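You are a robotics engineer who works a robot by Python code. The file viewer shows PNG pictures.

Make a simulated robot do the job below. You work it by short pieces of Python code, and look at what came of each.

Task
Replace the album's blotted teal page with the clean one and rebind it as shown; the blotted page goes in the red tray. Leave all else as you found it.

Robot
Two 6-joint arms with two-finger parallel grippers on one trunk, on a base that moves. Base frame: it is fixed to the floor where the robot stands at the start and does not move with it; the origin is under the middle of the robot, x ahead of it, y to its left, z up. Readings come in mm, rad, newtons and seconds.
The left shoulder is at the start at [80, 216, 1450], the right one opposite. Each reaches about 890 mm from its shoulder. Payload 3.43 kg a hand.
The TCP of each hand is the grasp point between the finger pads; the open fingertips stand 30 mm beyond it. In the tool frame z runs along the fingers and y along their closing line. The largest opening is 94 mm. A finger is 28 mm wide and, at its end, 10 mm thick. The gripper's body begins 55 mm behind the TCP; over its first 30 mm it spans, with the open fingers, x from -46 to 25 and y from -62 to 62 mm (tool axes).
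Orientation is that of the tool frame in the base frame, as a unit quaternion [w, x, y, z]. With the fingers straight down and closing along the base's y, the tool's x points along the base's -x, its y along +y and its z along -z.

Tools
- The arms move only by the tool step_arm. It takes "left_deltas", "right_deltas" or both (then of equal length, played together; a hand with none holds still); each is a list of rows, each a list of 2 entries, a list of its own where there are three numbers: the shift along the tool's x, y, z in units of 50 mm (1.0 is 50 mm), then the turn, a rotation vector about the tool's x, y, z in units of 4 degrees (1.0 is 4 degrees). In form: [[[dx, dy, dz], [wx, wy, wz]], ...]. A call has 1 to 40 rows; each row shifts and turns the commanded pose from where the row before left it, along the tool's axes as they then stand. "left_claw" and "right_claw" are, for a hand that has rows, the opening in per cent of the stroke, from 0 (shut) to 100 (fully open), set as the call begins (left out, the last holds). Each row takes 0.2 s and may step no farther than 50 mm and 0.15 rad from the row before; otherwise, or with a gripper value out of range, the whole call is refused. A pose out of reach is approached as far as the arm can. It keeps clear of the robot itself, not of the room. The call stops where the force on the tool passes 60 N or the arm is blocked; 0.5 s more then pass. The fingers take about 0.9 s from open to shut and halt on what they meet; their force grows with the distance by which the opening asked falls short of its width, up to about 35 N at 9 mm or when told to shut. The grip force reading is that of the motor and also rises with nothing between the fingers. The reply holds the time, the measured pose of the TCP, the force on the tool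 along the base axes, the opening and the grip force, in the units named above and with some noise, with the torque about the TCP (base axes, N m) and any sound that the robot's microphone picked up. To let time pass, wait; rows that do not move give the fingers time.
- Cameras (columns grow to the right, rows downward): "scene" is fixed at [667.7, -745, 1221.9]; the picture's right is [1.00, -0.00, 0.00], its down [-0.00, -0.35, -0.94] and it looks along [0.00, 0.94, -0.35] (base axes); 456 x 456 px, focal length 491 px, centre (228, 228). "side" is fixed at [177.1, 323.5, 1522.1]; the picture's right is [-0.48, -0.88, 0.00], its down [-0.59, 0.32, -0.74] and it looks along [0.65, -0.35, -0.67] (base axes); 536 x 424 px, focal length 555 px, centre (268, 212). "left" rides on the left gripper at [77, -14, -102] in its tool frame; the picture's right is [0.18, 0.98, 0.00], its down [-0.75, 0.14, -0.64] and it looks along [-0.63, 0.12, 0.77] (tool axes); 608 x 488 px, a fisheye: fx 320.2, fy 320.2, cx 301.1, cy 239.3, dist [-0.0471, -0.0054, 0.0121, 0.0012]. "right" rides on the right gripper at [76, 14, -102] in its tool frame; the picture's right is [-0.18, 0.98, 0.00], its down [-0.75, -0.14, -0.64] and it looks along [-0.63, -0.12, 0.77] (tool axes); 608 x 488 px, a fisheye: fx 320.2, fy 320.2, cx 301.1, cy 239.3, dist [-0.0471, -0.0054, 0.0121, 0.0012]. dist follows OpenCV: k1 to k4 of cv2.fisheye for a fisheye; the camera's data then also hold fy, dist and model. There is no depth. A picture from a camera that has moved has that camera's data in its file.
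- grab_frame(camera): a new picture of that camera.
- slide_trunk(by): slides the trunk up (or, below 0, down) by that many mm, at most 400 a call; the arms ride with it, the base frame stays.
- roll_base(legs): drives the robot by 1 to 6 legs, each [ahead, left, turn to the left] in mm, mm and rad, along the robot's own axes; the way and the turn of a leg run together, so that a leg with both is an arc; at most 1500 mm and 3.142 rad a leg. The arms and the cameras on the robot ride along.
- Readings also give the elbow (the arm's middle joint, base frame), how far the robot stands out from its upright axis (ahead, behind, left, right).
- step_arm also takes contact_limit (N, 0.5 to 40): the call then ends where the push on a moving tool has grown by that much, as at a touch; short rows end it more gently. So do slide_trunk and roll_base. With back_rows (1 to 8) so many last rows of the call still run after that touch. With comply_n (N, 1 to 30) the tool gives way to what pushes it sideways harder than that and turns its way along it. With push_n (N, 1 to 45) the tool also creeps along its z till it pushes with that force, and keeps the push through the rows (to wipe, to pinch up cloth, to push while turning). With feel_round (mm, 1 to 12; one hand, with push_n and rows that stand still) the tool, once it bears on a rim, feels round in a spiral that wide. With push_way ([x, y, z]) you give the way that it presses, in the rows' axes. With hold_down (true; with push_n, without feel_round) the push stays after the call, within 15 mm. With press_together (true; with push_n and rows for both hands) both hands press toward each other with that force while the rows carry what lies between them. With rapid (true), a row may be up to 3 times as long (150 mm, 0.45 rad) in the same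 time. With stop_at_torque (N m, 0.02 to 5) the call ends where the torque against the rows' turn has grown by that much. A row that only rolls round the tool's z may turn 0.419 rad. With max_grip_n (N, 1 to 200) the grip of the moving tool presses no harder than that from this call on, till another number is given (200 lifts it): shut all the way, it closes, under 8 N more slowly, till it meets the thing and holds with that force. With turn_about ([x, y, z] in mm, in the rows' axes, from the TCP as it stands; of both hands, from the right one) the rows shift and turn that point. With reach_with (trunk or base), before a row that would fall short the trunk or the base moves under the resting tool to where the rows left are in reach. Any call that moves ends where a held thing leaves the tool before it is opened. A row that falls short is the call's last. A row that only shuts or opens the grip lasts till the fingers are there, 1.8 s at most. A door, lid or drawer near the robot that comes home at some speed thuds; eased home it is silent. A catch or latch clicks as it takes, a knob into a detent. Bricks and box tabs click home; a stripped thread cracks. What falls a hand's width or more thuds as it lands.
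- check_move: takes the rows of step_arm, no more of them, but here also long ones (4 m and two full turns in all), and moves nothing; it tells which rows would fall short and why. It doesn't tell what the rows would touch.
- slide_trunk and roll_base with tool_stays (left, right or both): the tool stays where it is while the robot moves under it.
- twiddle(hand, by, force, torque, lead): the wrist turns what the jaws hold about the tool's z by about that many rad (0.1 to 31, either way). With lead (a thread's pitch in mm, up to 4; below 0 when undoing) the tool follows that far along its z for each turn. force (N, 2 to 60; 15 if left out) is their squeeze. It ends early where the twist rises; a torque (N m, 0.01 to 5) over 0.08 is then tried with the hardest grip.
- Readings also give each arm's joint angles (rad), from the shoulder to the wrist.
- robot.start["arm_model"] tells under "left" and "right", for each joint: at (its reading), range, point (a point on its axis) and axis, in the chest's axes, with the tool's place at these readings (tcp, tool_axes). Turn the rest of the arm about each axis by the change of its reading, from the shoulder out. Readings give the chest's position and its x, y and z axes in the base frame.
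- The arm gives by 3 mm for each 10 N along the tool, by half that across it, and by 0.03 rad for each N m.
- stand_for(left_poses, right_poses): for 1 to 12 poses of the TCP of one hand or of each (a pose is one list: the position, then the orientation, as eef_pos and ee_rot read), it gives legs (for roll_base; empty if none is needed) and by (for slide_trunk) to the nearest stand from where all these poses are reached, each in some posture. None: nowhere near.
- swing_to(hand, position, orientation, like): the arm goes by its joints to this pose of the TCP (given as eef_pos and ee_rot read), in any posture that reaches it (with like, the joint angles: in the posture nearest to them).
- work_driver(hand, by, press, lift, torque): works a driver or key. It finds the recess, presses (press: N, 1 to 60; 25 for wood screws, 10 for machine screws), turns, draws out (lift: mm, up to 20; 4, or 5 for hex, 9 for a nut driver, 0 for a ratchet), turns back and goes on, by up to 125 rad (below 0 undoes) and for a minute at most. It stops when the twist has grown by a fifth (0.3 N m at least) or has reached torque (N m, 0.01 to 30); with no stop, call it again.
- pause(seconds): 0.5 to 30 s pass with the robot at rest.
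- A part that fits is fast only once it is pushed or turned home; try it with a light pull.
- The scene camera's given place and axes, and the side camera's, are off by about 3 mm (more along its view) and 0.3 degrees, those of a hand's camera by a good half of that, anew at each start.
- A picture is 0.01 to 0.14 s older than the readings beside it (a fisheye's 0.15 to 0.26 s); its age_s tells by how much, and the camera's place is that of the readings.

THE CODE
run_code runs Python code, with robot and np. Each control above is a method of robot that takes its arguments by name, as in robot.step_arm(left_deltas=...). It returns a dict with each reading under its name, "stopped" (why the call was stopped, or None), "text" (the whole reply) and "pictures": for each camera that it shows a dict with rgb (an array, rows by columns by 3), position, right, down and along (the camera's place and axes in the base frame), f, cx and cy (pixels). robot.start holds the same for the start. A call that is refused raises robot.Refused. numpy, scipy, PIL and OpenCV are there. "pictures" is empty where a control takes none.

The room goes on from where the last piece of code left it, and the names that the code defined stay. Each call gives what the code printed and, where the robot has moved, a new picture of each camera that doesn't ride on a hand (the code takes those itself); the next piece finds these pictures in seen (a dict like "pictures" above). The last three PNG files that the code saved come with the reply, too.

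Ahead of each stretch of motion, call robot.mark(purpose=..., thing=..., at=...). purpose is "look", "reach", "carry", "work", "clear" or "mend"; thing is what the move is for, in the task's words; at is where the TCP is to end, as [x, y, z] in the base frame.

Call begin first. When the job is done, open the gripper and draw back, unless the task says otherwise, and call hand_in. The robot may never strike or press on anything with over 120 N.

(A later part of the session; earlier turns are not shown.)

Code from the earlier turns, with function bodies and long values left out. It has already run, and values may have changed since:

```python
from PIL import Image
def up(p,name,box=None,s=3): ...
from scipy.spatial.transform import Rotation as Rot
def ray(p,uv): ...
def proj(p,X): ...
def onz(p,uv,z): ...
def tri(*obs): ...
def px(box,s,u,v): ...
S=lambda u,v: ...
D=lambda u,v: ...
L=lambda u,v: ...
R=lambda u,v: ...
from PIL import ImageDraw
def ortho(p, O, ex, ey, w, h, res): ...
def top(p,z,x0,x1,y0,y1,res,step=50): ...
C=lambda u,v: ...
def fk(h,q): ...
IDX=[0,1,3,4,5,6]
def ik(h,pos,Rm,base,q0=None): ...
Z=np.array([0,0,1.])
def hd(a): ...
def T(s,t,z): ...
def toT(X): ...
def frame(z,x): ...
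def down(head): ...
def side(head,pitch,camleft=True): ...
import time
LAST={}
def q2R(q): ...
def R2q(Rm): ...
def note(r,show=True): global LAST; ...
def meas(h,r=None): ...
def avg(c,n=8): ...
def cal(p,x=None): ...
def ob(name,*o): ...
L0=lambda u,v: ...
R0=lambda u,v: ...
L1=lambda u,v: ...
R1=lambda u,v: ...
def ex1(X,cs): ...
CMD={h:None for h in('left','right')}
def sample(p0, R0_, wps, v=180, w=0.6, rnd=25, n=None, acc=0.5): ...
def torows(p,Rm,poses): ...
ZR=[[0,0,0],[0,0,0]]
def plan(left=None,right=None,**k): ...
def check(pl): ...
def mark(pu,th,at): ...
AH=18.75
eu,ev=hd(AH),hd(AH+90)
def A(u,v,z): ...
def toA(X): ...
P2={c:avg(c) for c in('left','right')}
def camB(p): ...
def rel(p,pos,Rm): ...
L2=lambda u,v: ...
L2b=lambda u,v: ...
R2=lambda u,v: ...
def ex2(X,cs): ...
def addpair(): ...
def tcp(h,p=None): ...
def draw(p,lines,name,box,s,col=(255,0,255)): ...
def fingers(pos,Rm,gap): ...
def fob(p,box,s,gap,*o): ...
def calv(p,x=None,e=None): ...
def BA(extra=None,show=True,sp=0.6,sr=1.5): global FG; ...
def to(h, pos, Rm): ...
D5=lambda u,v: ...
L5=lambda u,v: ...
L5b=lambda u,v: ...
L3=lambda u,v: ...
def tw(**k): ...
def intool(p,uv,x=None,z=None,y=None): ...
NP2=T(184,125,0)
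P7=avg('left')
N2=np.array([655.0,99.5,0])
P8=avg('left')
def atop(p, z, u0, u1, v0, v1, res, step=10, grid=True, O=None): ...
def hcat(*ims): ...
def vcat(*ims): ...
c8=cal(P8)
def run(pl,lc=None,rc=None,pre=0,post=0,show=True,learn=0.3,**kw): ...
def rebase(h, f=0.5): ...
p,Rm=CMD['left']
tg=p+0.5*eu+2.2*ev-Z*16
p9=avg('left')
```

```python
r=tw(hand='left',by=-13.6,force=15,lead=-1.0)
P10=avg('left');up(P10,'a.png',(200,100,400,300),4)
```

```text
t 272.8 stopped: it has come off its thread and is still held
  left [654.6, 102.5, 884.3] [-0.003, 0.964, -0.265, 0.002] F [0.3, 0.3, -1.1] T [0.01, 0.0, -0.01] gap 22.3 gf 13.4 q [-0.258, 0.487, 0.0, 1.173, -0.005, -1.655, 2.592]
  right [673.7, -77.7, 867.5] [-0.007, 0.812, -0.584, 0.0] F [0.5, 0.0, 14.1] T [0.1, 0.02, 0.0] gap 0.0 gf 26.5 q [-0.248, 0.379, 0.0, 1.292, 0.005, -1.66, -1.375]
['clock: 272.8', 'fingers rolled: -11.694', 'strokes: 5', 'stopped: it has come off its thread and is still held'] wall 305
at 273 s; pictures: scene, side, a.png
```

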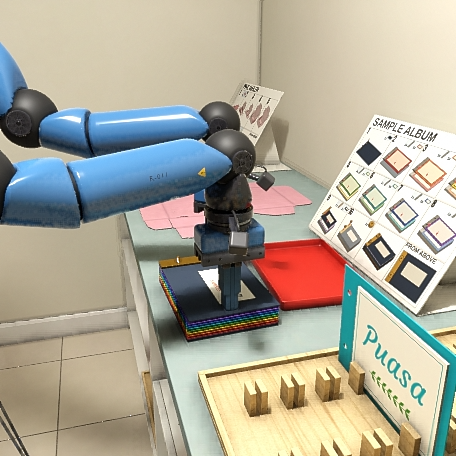

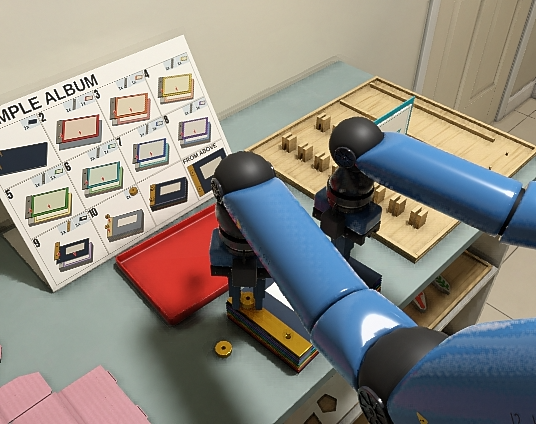

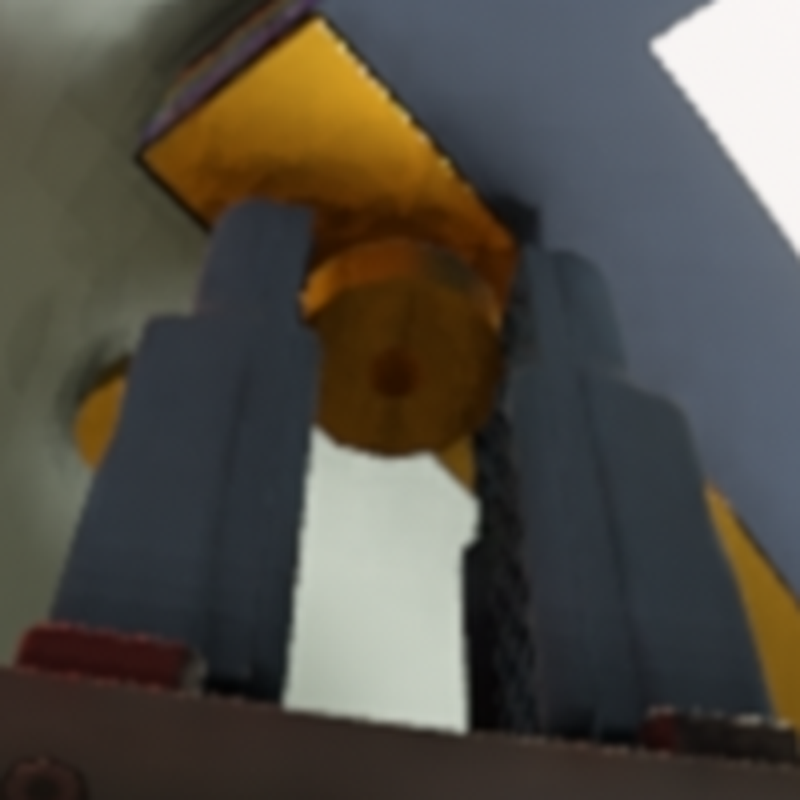

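```python
print(intool(P10,px((200,100),4,393,371),x=0))
CMD['left']=meas('left'); CMD['right']=(meas('right')[0]-Z*4,CMD['right'][1])
p0,R0_=CMD['left']; pr,Rr=CMD['right']
mark('carry',"album's far nut",NP2+Z*832)
pl=plan(left=[(p0+Z*18,R0_),(NP2+Z*900,down(AH-25)),(NP2+Z*837,down(AH))],right=[(pr+Z*30,Rr),(A(60,-250,925),down(AH))],v=150,w=0.7,rnd=20); check(pl)
r=run(pl,rc=40)
p,Rm=CMD['left']
r=run(plan(left=[(p-Z*9,Rm)],v=15,acc=0.2),contact_limit=2.5)
NP2r=tcp('left')[0].copy(); print(NP2r)
P11={c:avg(c) for c in('left','right')}
up(P11['left'],'a.png',s=2);up(P11['right'],'b.png',s=2)
```

```text
[ 0.    -0.394 20.571]
every row is in reach
t 279.2 wall 14 stopped: None
  left [673.7 168.6 839. ] A [155.7  46.3 839. ] err [-0.2 -1.   2. ] [3. 5. 2.] F [0.2, 0.0, -0.5] T [0.03, -0.01, 0.01] gap 22.3 gf 33.9 q [-0.13  0.6   0.    0.84 -0.   -1.44  0.19]
  right [ 677.  -144.4  923.5] A [  58.2 -251.2  923.5] err [-1.3 -1.7 -1.5] [10.  4.  0.] F [-0.5, 0.4, -0.6] T [0.03, -0.01, 0.03] gap 39.9 gf 0.0 q [-0.12  0.32  0.    1.56  0.01 -1.87  0.06]
t 280.6 wall 2 stopped: stopped in row 4 (left hand): the force on the tool changed by as much as was asked; the commanded pose now lies on the row's line, as far along as the tool got
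  left [674.3 169.  830.4] A [156.4  46.4 830.4] err [ 0.4 -0.6 -0. ] [1. 4. 2.] F [0.2, 0.4, -0.1] T [-0.03, -0.01, 0.0] gap 22.3 gf 33.2 q [-0.13  0.61  0.    0.8  -0.   -1.41  0.19]
[674.855 169.572 831.765]
at 281 s; pictures: scene, side, a.png, b.png
```

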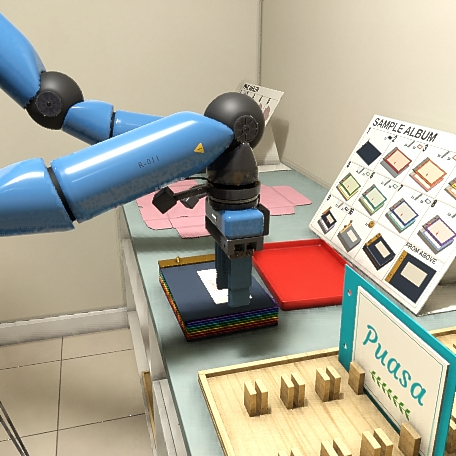

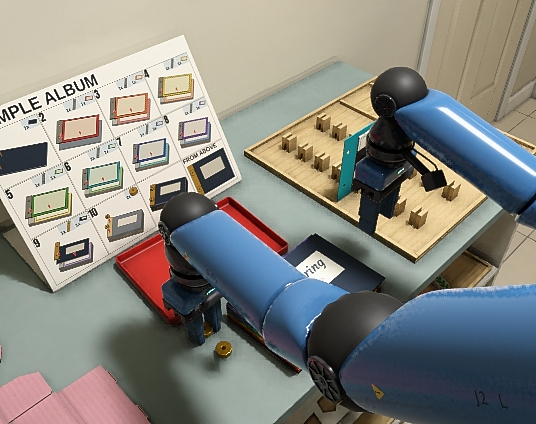

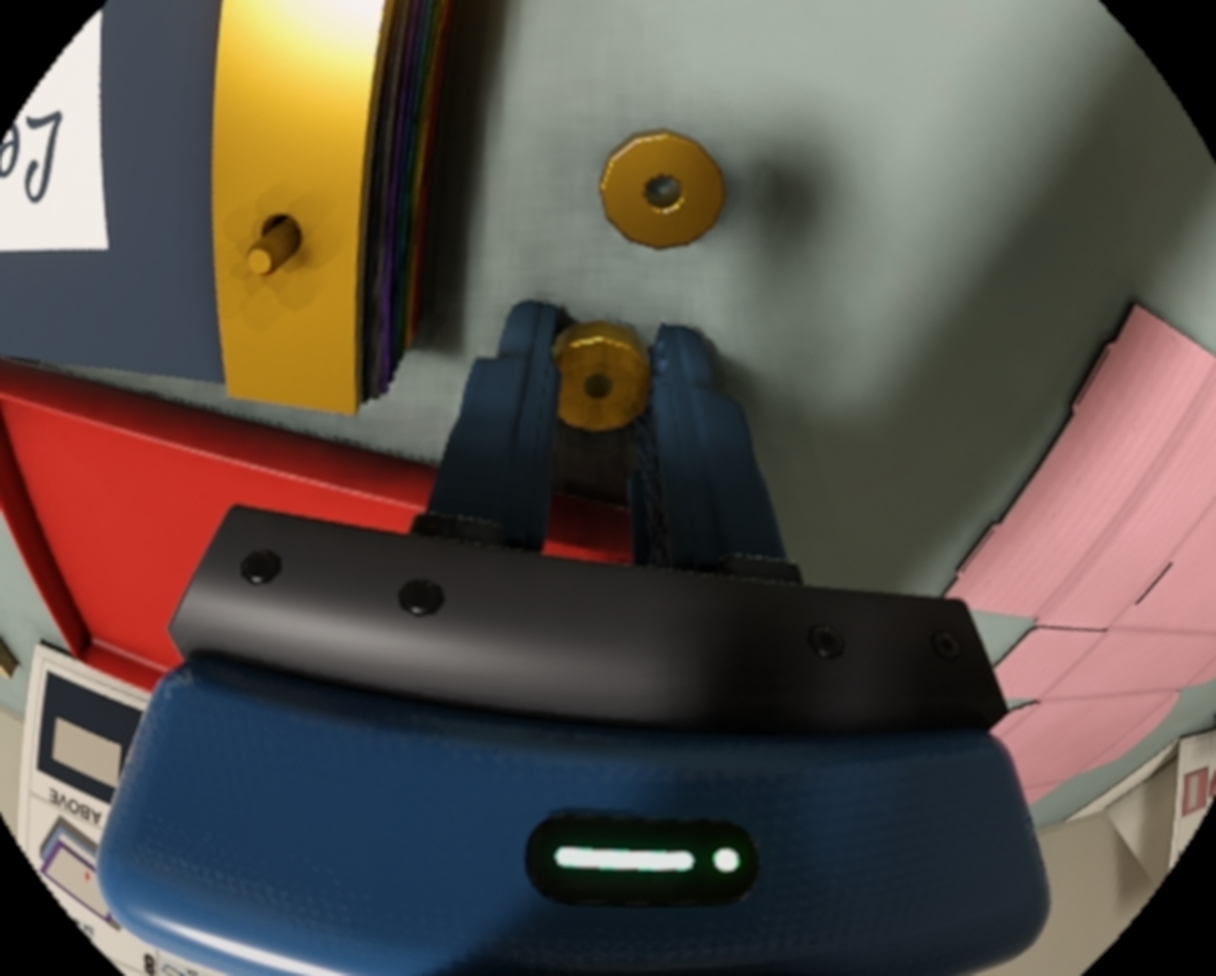

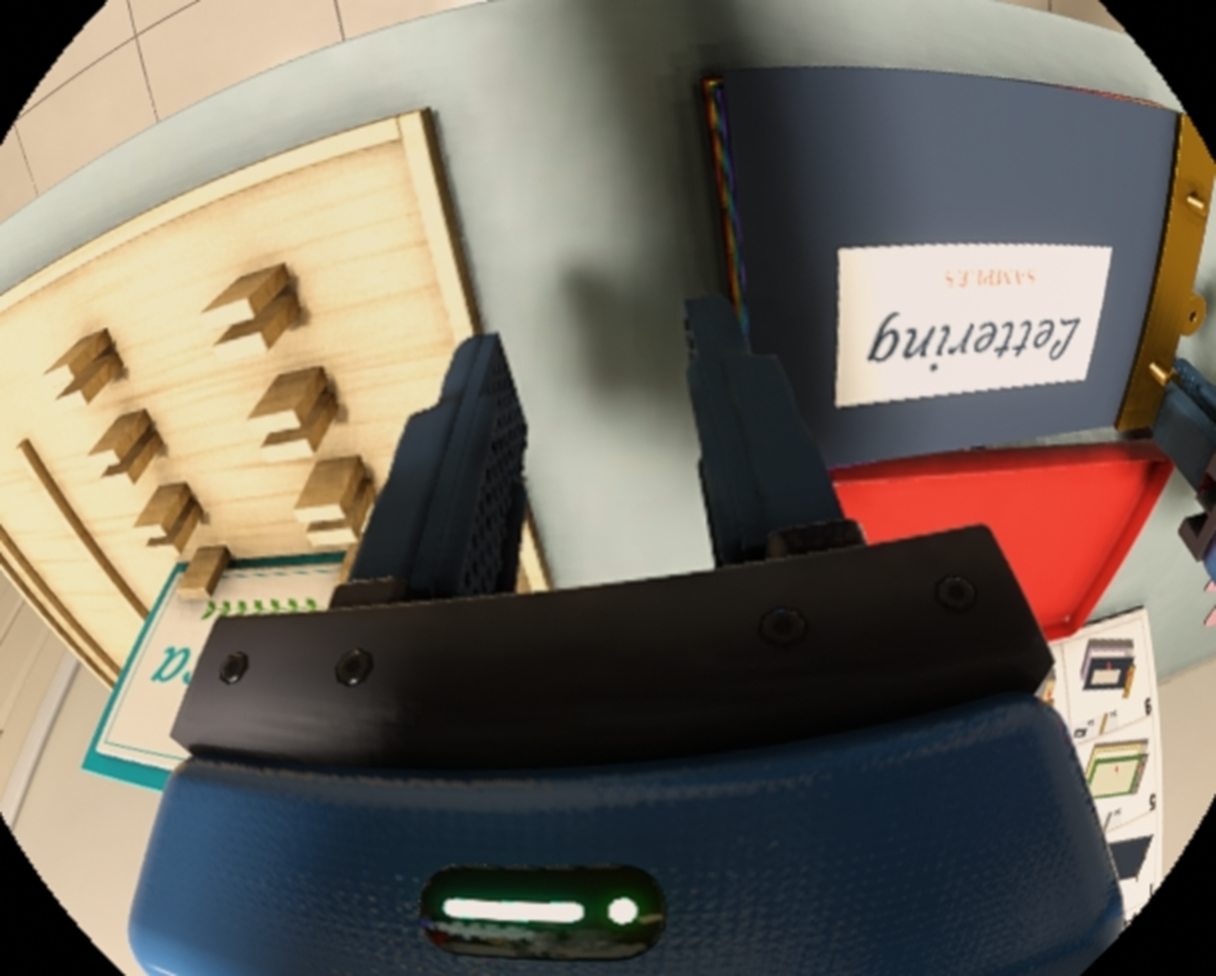

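```python
AH=18.85; eu,ev=hd(AH),hd(AH+90)
AO=np.array([617.55,86.55,0])-73*eu+14*ev
rebase('left',0.4); rebase('right',0.5)
mark('clear',"album's far nut",NP2+Z*890)
p,Rm=CMD['left']
r=run({'left':[CMD['left']]*2},lc=40,show=False)
mark('reach',"album's brass bar",A(73,-14,878))
r=run(plan(left=[(p+Z*62,down(AH)),(A(73,-14,892),down(AH)),(A(73,-14,877),down(AH))],v=150,rnd=20))
P12=avg('left'); print(toA(tcp('left')[0]))
up(P12,'a.png',s=2); atop(cal(P12),842.3,10,160,-50,20,.15).save('b.png')
```

```text
t 281.6 wall 2 stopped: None
t 283.8 wall 3 stopped: None
  left [618.2  85.8 877.7] A [ 73.4 -14.9 877.7] err [ 0.7 -0.7  0.7] [3. 5. 3.] F [0.6, 0.3, 0.5] T [0.01, -0.03, 0.03] gap 40.1 gf 0.0 q [-0.29  0.37  0.    1.34 -0.   -1.71  0.35]
[ 73.4 -14.4 876.7]
at 284 s; pictures: scene, side, a.png, b.png
```

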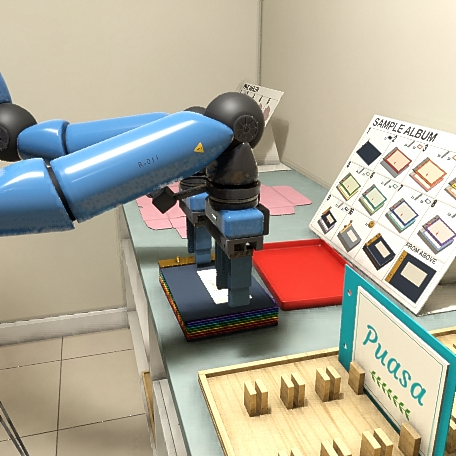

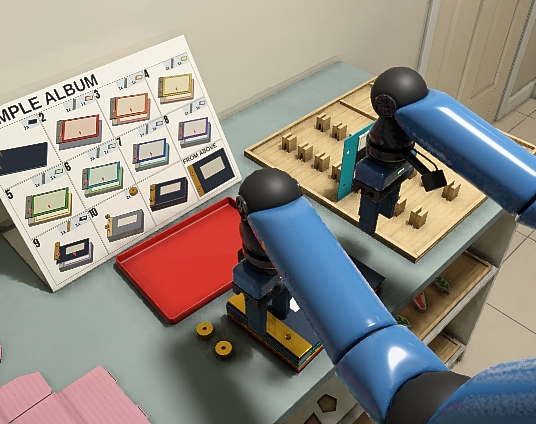

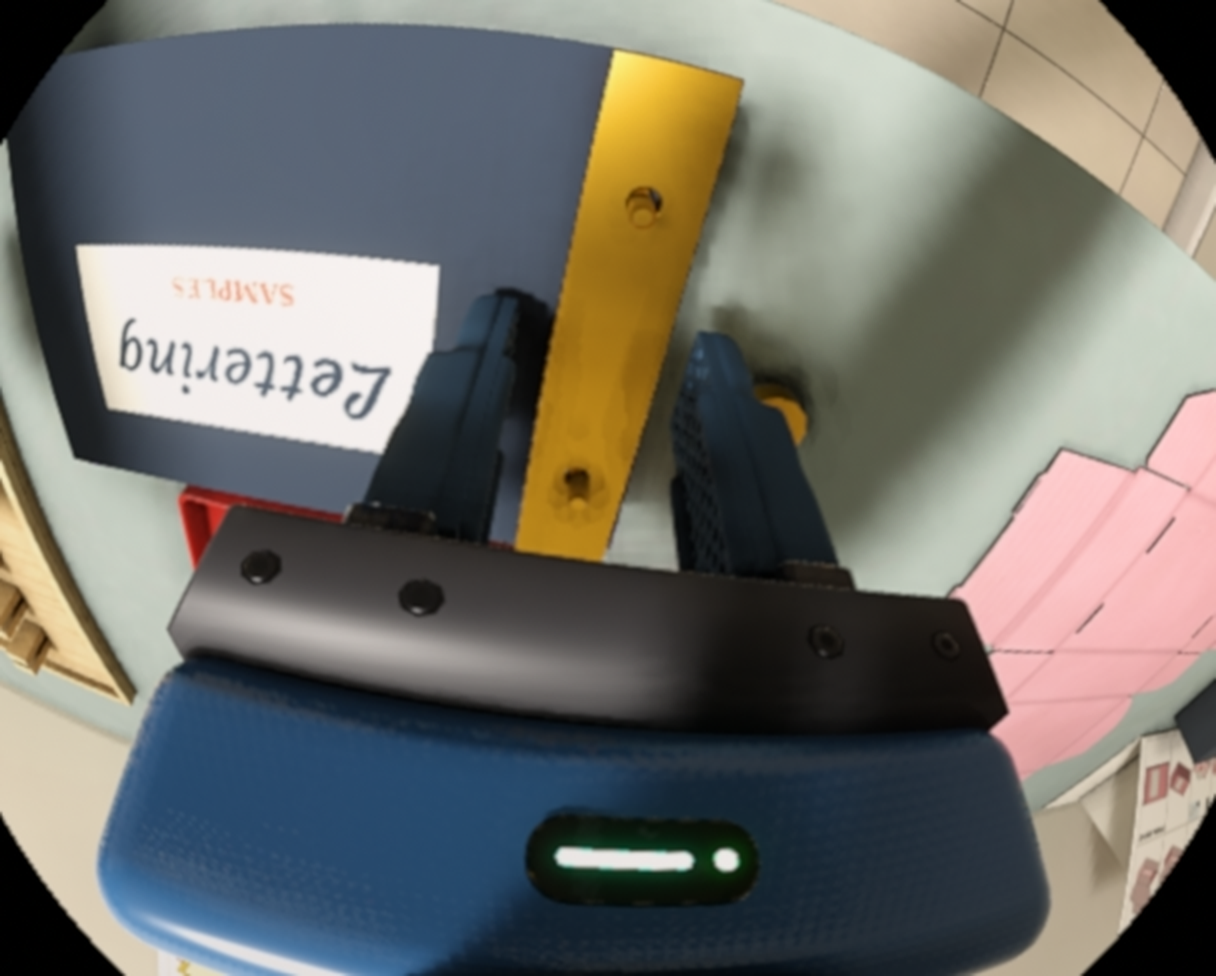

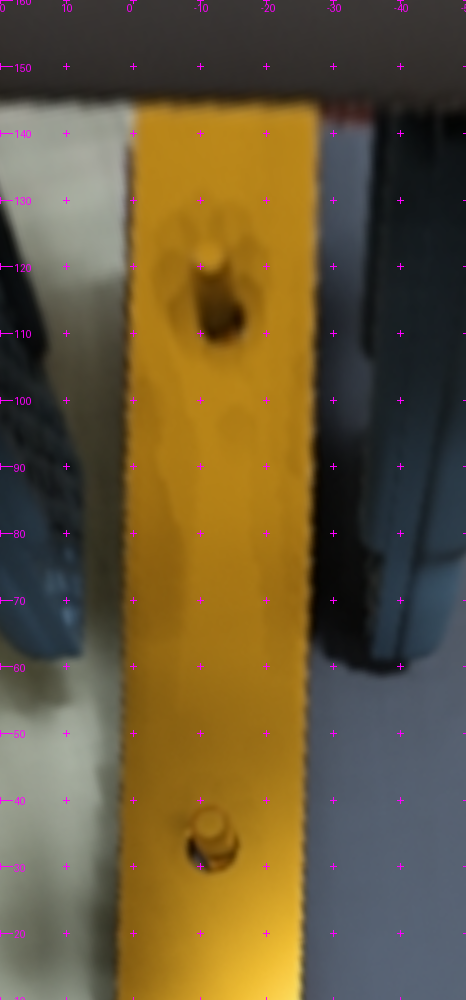

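```python
p,Rm=CMD['left']; Rb=Rot.from_euler('z',-1.0,degrees=True).as_matrix()@Rm
r=run(plan(left=[(p+1.3*ev-Z*4,Rb),(p+1.3*ev-Z*12,Rb)],v=14,acc=0.2,rnd=1),contact_limit=2.0)
print(toA(tcp('left')[0]))
p,Rm=CMD['left']
r=run({'left':[(p+Z*0.7,Rm)]*2},lc=18,post=3,max_grip_n=22)
print(toA(tcp('left')[0]))
P13=avg('left'); up(P13,'a.png',(200,60,420,290),4)
```

```text
t 285.5 wall 5 stopped: stopped in row 6 (left hand): the force on the tool changed by as much as was asked; the commanded pose now lies on the row's line, as far along as the tool got
  left [616.7  86.2 870.6] A [ 72.1 -14.1 870.6] err [-0.4 -1.6 -0. ] [2. 0. 4.] F [-0.2, -0.4, 0.5] T [-0.02, -0.02, 0.0] gap 40.1 gf 0.0 q [-0.29  0.36  0.    1.32 -0.   -1.69  0.33]
[ 72.  -14.4 869.3]
t 287.2 wall 12 stopped: None
  left [618.1  88.5 870.1] A [ 74.2 -12.3 870.1] err [ 1.   0.7 -1.2] [2. 0. 4.] F [-0.55, 0.19, 0.11] T [0.03, 0.05, 0.01] gap 27.3 gf 20.5 q [-0.29  0.36  0.    1.32 -0.   -1.69  0.33]
[ 72.9 -14.3 870.5]
at 287 s; pictures: scene, side, a.png
```

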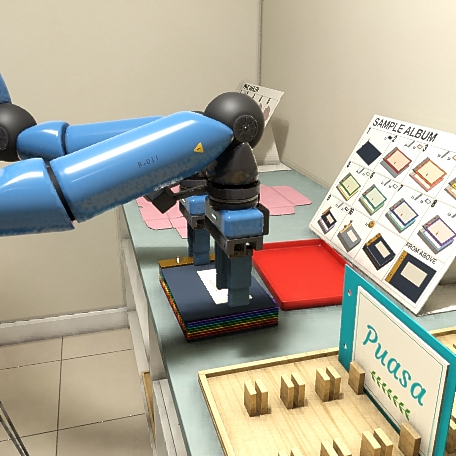

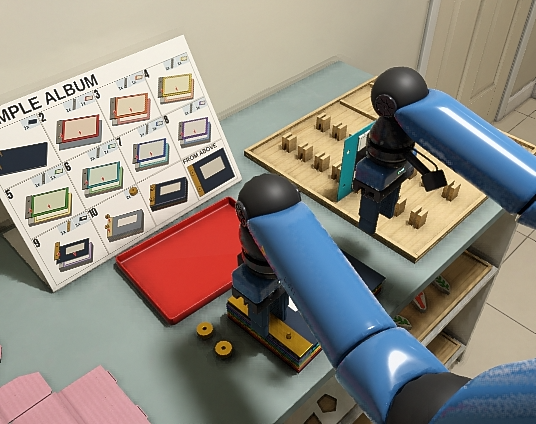

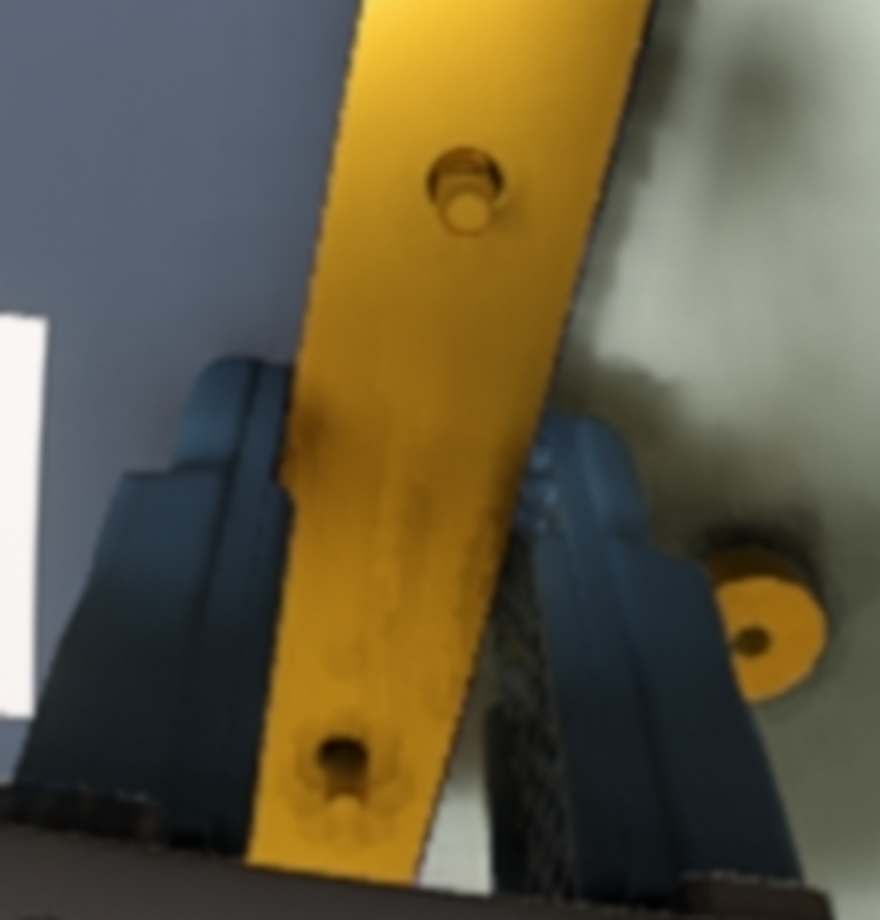

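```python
BP=T(187,203,0)
mark('carry',"album's brass bar",BP+Z*832)
p,Rm=CMD['left']; BAR_CMD=(p.copy(),Rm.copy())
r=run(plan(left=[(p+Z*18,Rm)],v=30,acc=0.3))
P14=avg('left'); up(P14,'a.png',(200,60,420,290),4); up(avg('scene'),'b.png',(140,225,300,355),6)
```

```text
t 288.7 wall 7 stopped: None
  left [617.5  85.8 887.6] A [ 72.7 -14.7 887.6] err [ 0.4 -2.  -1.7] [2. 0. 2.] F [0.7, 0.2, -0.8] T [0.0, -0.06, -0.01] gap 27.3 gf 19.9 q [-0.29  0.37  0.    1.38 -0.   -1.74  0.33]
at 289 s; pictures: scene, side, a.png, b.png
```

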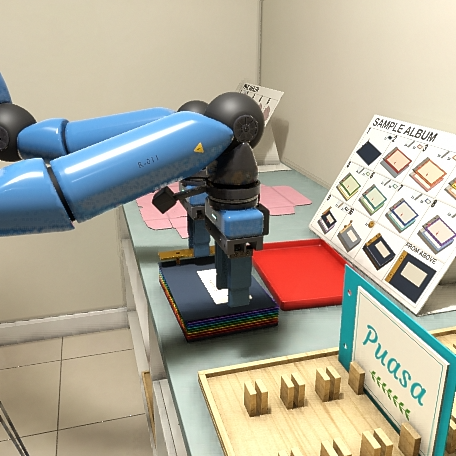

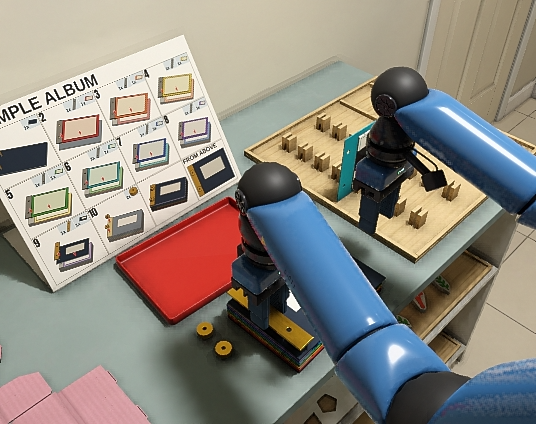

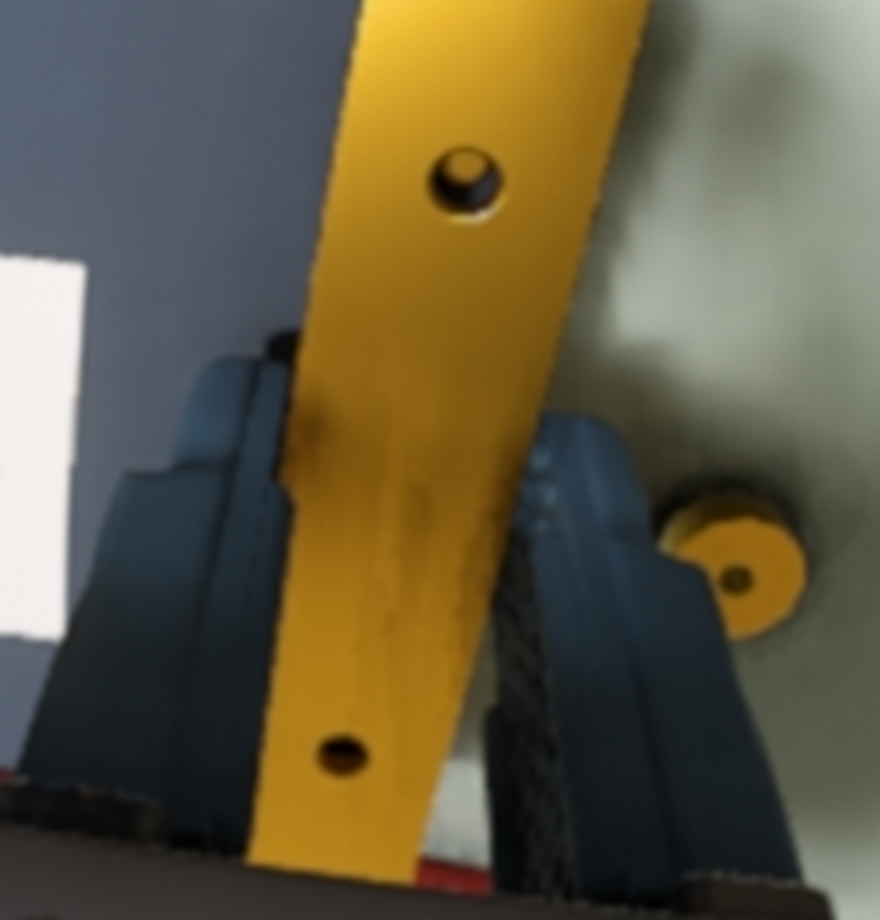

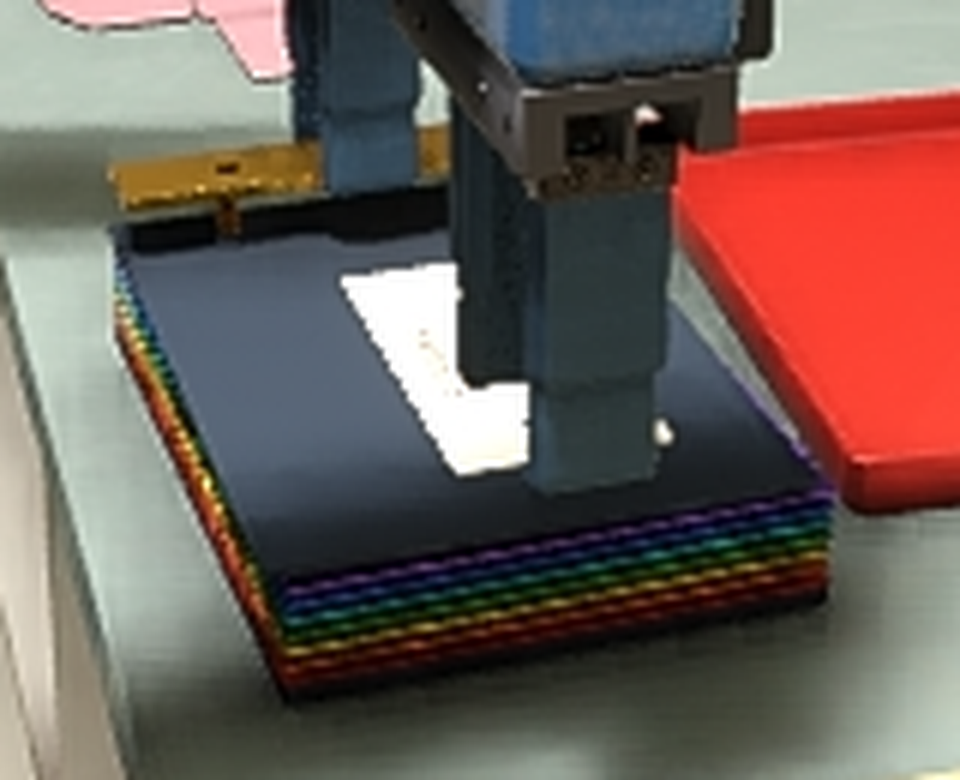

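```python
p,Rm=CMD['left']
r=run(plan(left=[(BP+Z*895,down(16)),(BP+Z*838,down(15.5))],v=150,rnd=30))
p,Rm=CMD['left']
r=run(plan(left=[(p-Z*11,Rm)],v=15,acc=0.2),contact_limit=2.5)
BPr=CMD['left']; print(tcp('left')[0])
up(avg('left'),'a.png',s=2)
def toolplane(p,x,y0,y1,z0,z1,res):
    pos,Rm=tcp(p['cam'],p); im=Image.fromarray(np.clip(ortho(cal(p),pos+Rm@np.array([x,y0,z1]),Rm[:,1],-Rm[:,2],y1-y0,z1-z0,res)*1.6,0,255).astype(np.uint8)); d=ImageDraw.Draw(im)
    for y in range(y0,y1+1,10):
        d.text(((y-y0)/res,0),str(y),fill=(255,0,255))
        for z in range(z0,z1+1,10):
            X,Y=(y-y0)/res,(z1-z)/res; d.line([(X-3,Y),(X+3,Y)],fill=(255,0,255)); d.line([(X,Y-3),(X,Y+3)],fill=(255,0,255))
            if y==y0: d.text((5,Y),str(z),fill=(255,0,255))
    return im
hcat(toolplane(P2['right'],13.7,-30,30,-50,40,.12),toolplane(P2['left'],13.7,-50,50,-50,40,.12)).save('b.png')
```

```text
t 291.1 wall 4 stopped: None
  left [655.1 242.5 835.6] A [158.9 121.5 835.6] err [-0.8 -3.1 -2.4] [ 2. -2.  2.] F [-0.5, 0.1, -1.9] T [-0.03, -0.02, -0.03] gap 27.3 gf 19.9 q [ 0.01  0.59  0.    0.85  0.   -1.44 -0.  ]
t 292.5 wall 2 stopped: stopped in row 4 (left hand): the force on the tool changed by as much as was asked; the commanded pose now lies on the row's line, as far along as the tool got
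  left [656.  243.  830.7] A [159.9 121.6 830.7] err [ 0.1 -2.6 -0. ] [0. 0. 4.] F [-0.5, -0.2, -1.6] T [-0.01, 0.02, 0.01] gap 27.3 gf 20.2 q [ 0.01  0.6   0.    0.82  0.   -1.42 -0.  ]
[656.21  242.85  830.433]
at 292 s; pictures: scene, side, a.png, b.png
```

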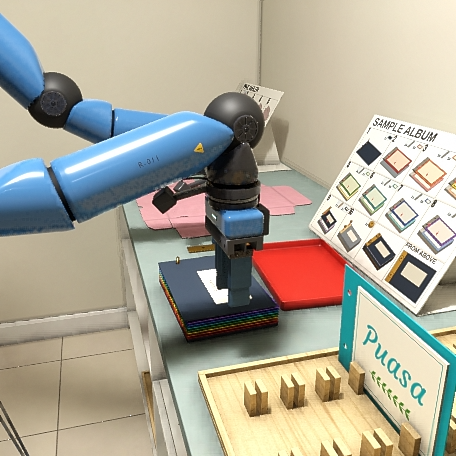

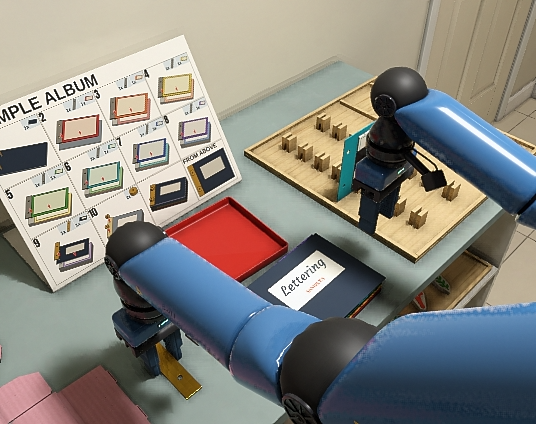

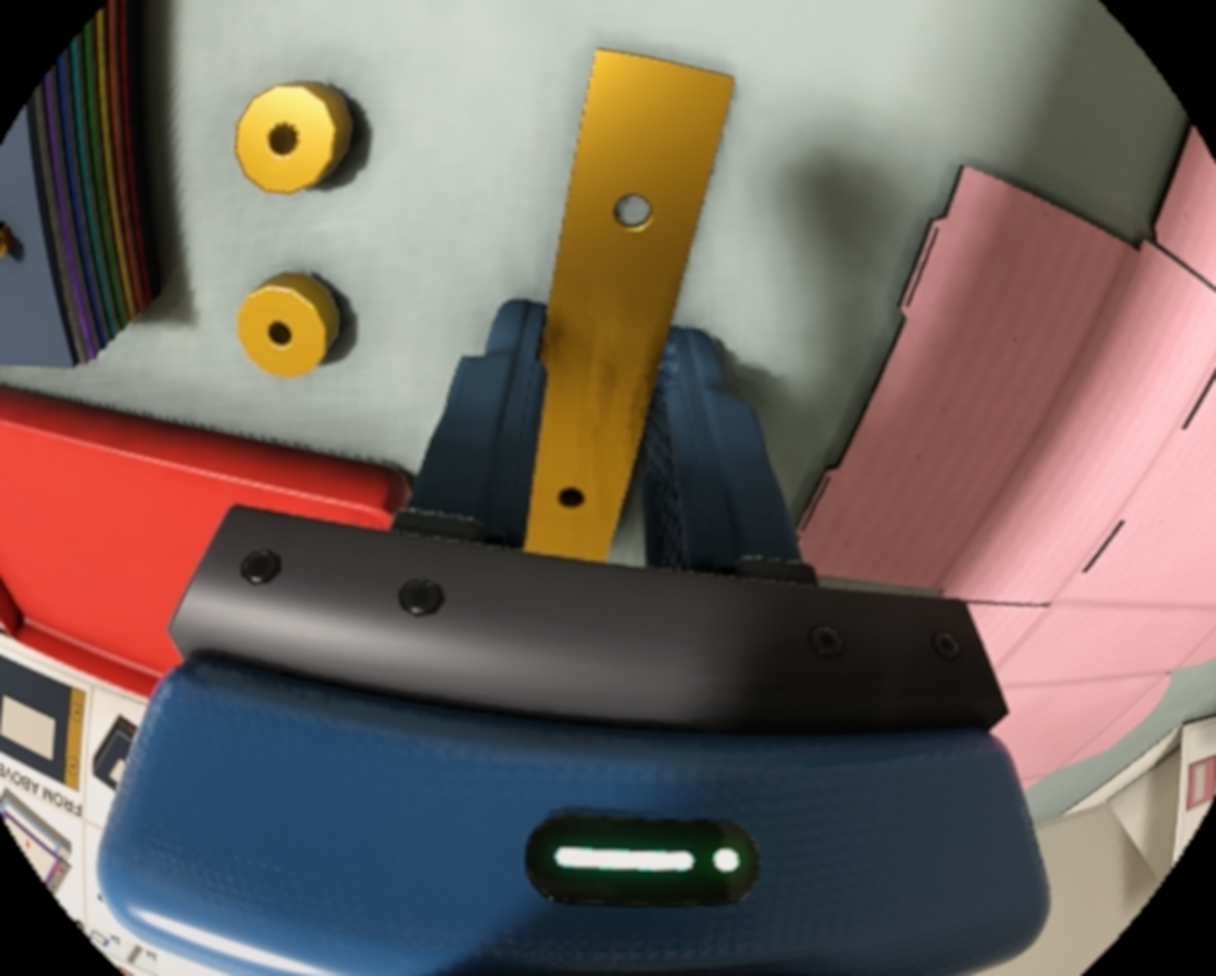

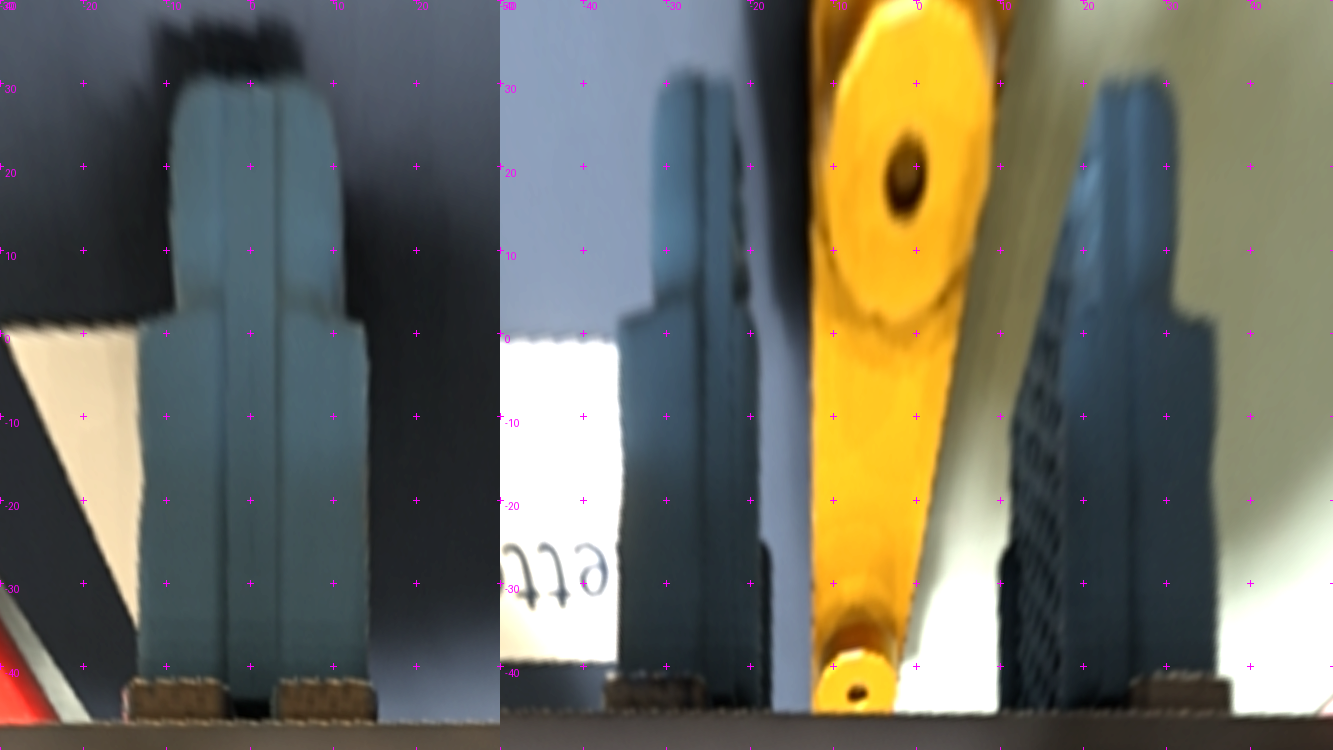

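```python
GO=1.7
def wpose(E,beta,gap,head=None,roll=0):
    Rm=side(AH if head is None else head,beta,False)@Rot.from_euler('z',roll,degrees=True).as_matrix()
    return np.array(E)-Rm@np.array([0,(gap+GO)/2,30]),Rm
def base_now():
    c=LAST['chest position']; ax=LAST['chest axes'][0]; return (c[0],c[1],np.arctan2(ax[1],ax[0]),c[2])
def fkw(h,q):
    bx,by,bh,cz=base_now(); Rb=Rot.from_euler('z',bh).as_matrix(); p,Rm,pts=fk(h,q); o=np.array([bx,by,cz])
    return Rb@p+o,Rb@Rm,[Rb@x+o for x in pts]
def q7(x): q=np.zeros(7); q[IDX]=x; return q
pre=wpose(A(-40,-104,850),25,32)
qa=ik('left',BP+Z*920,down(15.5),base_now()); qb=ik('left',*pre,base_now()); print(qa,qb)
for f in np.linspace(0,1,11):
    p,Rm,pts=fkw('left',q7(qa[0]*(1-f)+qb[-1]*f)); print(toT(p+30*Rm[:,2]),'cam',toT(p+Rm@[95,-14,-110]),'wrist',toT(pts[5]),'elbow',toT(pts[3]))
```

```text
[array([ 0.01,  0.56,  1.17, -0.  , -1.73, -0.01])] [array([-1.02, -0.17,  1.63,  2.01,  1.08, -0.11])]
[188.  201.8 892.4] cam [  93.   187.9 1032.4] wrist [ 188.   201.8 1127.4] elbow [-131.4  198.8 1113.6]
[218.3  96.1 880.4] cam [ 92.7 121.5 991.8] wrist [ 164.5  147.9 1103.2] elbow [-153.8  177.7 1098. ]
[228.4  -5.7 892.4] cam [ 85.1  48.8 965.4] wrist [ 134.6   99.2 1080.6] elbow [-179.   161.5 1084. ]
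[221.3 -89.5 921.6] cam [ 68.8 -22.6 954.3] wrist [  99.2   56.3 1059.7] elbow [-206.1  150.6 1071.8]
[ 203.6 -146.   957.6] cam [ 45.3 -84.7 956.4] wrist [  59.5   20.1 1040.5] elbow [-234.   145.  1061.2]
[ 181.5 -172.9  988.3] cam [  18.2 -131.9  966.7] wrist [  16.6   -9.1 1023.2] elbow [-262.   145.  1052.5]
[ 158.7 -173.2 1003.4] cam [  -8.8 -161.6  978.7] wrist [ -28.4  -31.1 1007.7] elbow [-288.8  150.4 1045.7]
[ 134.5 -153.7  996.4] cam [ -33.7 -174.3  985.5] wrist [-74.2 -45.7 994.2] elbow [-313.7  160.9 1040.7]
[ 104.7 -121.4  966.8] cam [ -56.5 -172.6  982. ] wrist [-119.6  -53.1  982.6] elbow [-335.7  176.  1037.7]
[ 63.5 -81.2 919.8] cam [ -80.  -159.4  965.8] wrist [-163.7  -53.6  973.1] elbow [-354.1  195.2 1036.6]
[  7.1 -35.2 865.7] cam [-107.8 -137.2  938. ] wrist [-205.3  -47.8  965.5] elbow [-368.1  217.8 1037.4]
at 292 s; pictures: none, as the robot has not moved
```

```python
from scipy.interpolate import PchipInterpolator
def jpath(h,qs,ts,vrow=42,wrow=0.135):
    f=PchipInterpolator(ts,np.array(qs)); x=np.linspace(ts[0],ts[-1],400); Ps=[fkw(h,q7(f(t)))[:2] for t in x]
    c=[0]
    for i in range(1,len(x)):
        c.append(c[-1]+max(np.linalg.norm(Ps[i][0]-Ps[i-1][0])/vrow,Rot.from_matrix(Ps[i-1][1].T@Ps[i][1]).magnitude()/wrow,np.abs(f(x[i])-f(x[i-1])).max()/0.2))
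    c=np.array(c); N=int(np.ceil(c[-1]+2)); k=np.arange(N)+.5; vel=np.minimum(1,np.minimum(k,N-k)/2); s=np.cumsum(vel)/vel.sum()*c[-1]
    tt=np.interp(s,c,x); return [fkw(h,q7(f(t)))[:2] for t in tt],[f(t) for t in tt]
def fixends(h,poses,q0,end):
    # blend out the model's small error at both ends
    p0,R0_=fkw(h,q7(q0))[:2]; d0=CMD[h][0]-p0; r0=Rot.from_matrix(CMD[h][1]@R0_.T).as_rotvec()
    d1=end[0]-poses[-1][0]; r1=Rot.from_matrix(end[1]@poses[-1][1].T).as_rotvec(); N=len(poses)
    return [(p+d0+(d1-d0)*(i+1)/N,Rot.from_rotvec(r0+(r1-r0)*(i+1)/N).as_matrix()@Rm) for i,(p,Rm) in enumerate(poses)]
rebase('left',0.5)
q0=np.array(LAST['left_joint angles'])[IDX]
q1=ik('left',BP+Z*875,down(15.5),base_now())[0]
via=wpose(T(20,195,900),22,32,head=15.5); qv=[q for q in ik('left',*via,base_now()) if abs(q[3])<1][0]; print(qv)
qs=[q0,q1,[0,.2,1.45,0,-.8,.6],qv*[0,1,1,0,1,1]+[0,0,0,0,0,-.15],[-.6,-.3,1.75,1.35,.62,.4],qb[-1]]
poses,qq=jpath('left',qs,[0,.5,1.5,2.5,3.3,4]); poses=fixends('left',poses,q0,pre)
for (p,Rm),q in zip(poses,qq): print(toT(p+30*Rm[:,2]),'cam',toT(p+Rm@[95,-14,-110]),'wrist',toT(p-205*Rm[:,2]),q.round(2))
check({'left':poses})
```

```text
[-0.01 -0.52  2.01 -0.03 -0.3   1.6 ]
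[184.  202.1 809.5] cam [ 91.8 188.1 951.4] wrist [ 188.7  202.1 1044.5] [ 0.01  0.6   0.85  0.   -1.46 -0.01]
[182.7 203.1 838. ] cam [ 90.7 189.3 980. ] wrist [ 187.7  203.1 1072.9] [ 0.01  0.57  0.99  0.   -1.58 -0.01]
[200.8 202.7 851.4] cam [ 92.7 185.2 981. ] wrist [ 177.   202.5 1085.2] [ 0.01  0.52  1.1   0.   -1.52  0.03]
[216.3 201.9 853.2] cam [ 95.1 178.2 969.7] wrist [ 165.5  201.5 1082.6] [ 0.01  0.49  1.16  0.   -1.42  0.1 ]
[229.6 200.9 855. ] cam [ 98.  170.7 957.9] wrist [ 153.5  200.5 1077.4] [ 0.01  0.45  1.2   0.   -1.32  0.17]
[240.6 200.  858.2] cam [100.8 163.  947.1] wrist [ 140.6  199.6 1070.8] [ 0.    0.41  1.25  0.   -1.21  0.25]
[248.8 199.  862.9] cam [103.1 155.2 938. ] wrist [ 126.7  198.8 1063.6] [ 0.    0.36  1.29  0.   -1.11  0.33]
[253.8 198.2 869.1] cam [104.1 147.5 931.1] wrist [ 111.5  198.1 1056.1] [ 0.    0.32  1.34  0.   -1.    0.41]
[254.5 197.5 876.6] cam [102.8 140.  926.6] wrist [  94.2  197.6 1048.5] [ 0.    0.26  1.39  0.   -0.9   0.5 ]
[249.3 197.1 884.9] cam [ 97.4 132.7 924.9] wrist [  73.7  197.3 1041.1] [ 0.    0.2   1.45  0.   -0.81  0.59]
[230.9 197.  887.8] cam [ 81.2 125.1 923.1] wrist [  44.7  197.3 1031.2] [ 0.    0.12  1.52  0.   -0.73  0.71]
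[200.1 197.  883.8] cam [ 54.6 117.6 920.5] wrist [   8.1  197.2 1019.2] [ 0.    0.02  1.6   0.   -0.67  0.83]
[163.5 196.9 878.9] cam [ 23.  111.2 920.6] wrist [ -32.2  197.2 1009. ] [ 0.   -0.09  1.69  0.   -0.62  0.96]
[124.2 196.8 876.3] cam [-10.9 106.3 924.7] wrist [ -74.2  197.1 1002.1] [ 0.   -0.2   1.78  0.   -0.57  1.09]
[ 84.6 196.8 878.1] cam [-45.5 102.9 933.8] wrist [-116.8  197.1  999.3] [ 0.   -0.32  1.86  0.   -0.52  1.22]
[ 47.7 196.7 887.3] cam [-78.6 101.1 948.5] wrist [-158.2  197.  1000.7] [ 0.   -0.43  1.95  0.   -0.45  1.35]
[ 26.6 196.6 909.6] cam [-100.9  100.8  967.7] wrist [-188.4  197.  1004.4] [ 0.   -0.52  2.01  0.   -0.34  1.44]
[ 37.7 185.5 935.9] cam [-98.7  94.2 979.2] wrist [-187.4  193.3 1002.8] [-0.02 -0.51  2.    0.05 -0.21  1.41]
[ 49.6 160.  957.6] cam [-96.   78.2 988.2] wrist [-180.8  182.8  998.1] [-0.08 -0.49  1.97  0.19 -0.09  1.3 ]
[ 59.3 133.3 978.7] cam [-92.4  59.2 996.9] wrist [-172.8  167.5  992. ] [-0.16 -0.46  1.94  0.38  0.04  1.15]
[ 66.1 112.9 994.3] cam [ -87.5   41.1 1003.6] wrist [-165.9  149.7  986.1] [-0.24 -0.43  1.9   0.58  0.16  1.  ]
[  71.2   98.  1002.2] cam [ -81.5   24.1 1007.7] wrist [-160.6  130.2  980.6] [-0.33 -0.4   1.86  0.77  0.28  0.85]
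[  75.2   86.2 1001.4] cam [ -74.8    7.1 1008.5] wrist [-157.2  108.9  975.5] [-0.42 -0.36  1.82  0.97  0.39  0.69]
[ 77.6  74.7 991.4] cam [ -68.3  -11.  1005.3] wrist [-156.3   85.6  971.1] [-0.51 -0.33  1.78  1.17  0.51  0.54]
[ 76.5  60.3 973.2] cam [-63.7 -32.2 997.8] wrist [-158.5   59.2  967.6] [-0.61 -0.3   1.75  1.37  0.63  0.39]
[ 68.8  40.8 946.6] cam [-63.9 -57.8 985. ] wrist [-165.1   29.4  965.2] [-0.72 -0.26  1.71  1.56  0.77  0.24]
[ 53.7  17.1 915.8] cam [-71.5 -85.  968. ] wrist [-175.8    0.8  963.8] [-0.83 -0.23  1.68  1.74  0.89  0.1 ]
[ 32.6  -8.4 887.8] cam [ -86.4 -111.5  951.2] wrist [-189.2  -24.8  963.5] [-0.93 -0.2   1.65  1.89  0.99 -0.02]
[ 13.8 -28.9 870.2] cam [-102.1 -131.3  940.2] wrist [-201.2  -42.7  964.2] [-1.   -0.18  1.63  1.98  1.06 -0.09]
[  7.1 -36.  865.3] cam [-108.2 -137.9  937.1] wrist [-205.6  -48.5  964.6] [-1.02 -0.17  1.63  2.01  1.08 -0.11]
every row is in reach
at 292 s; pictures: scene, side
```

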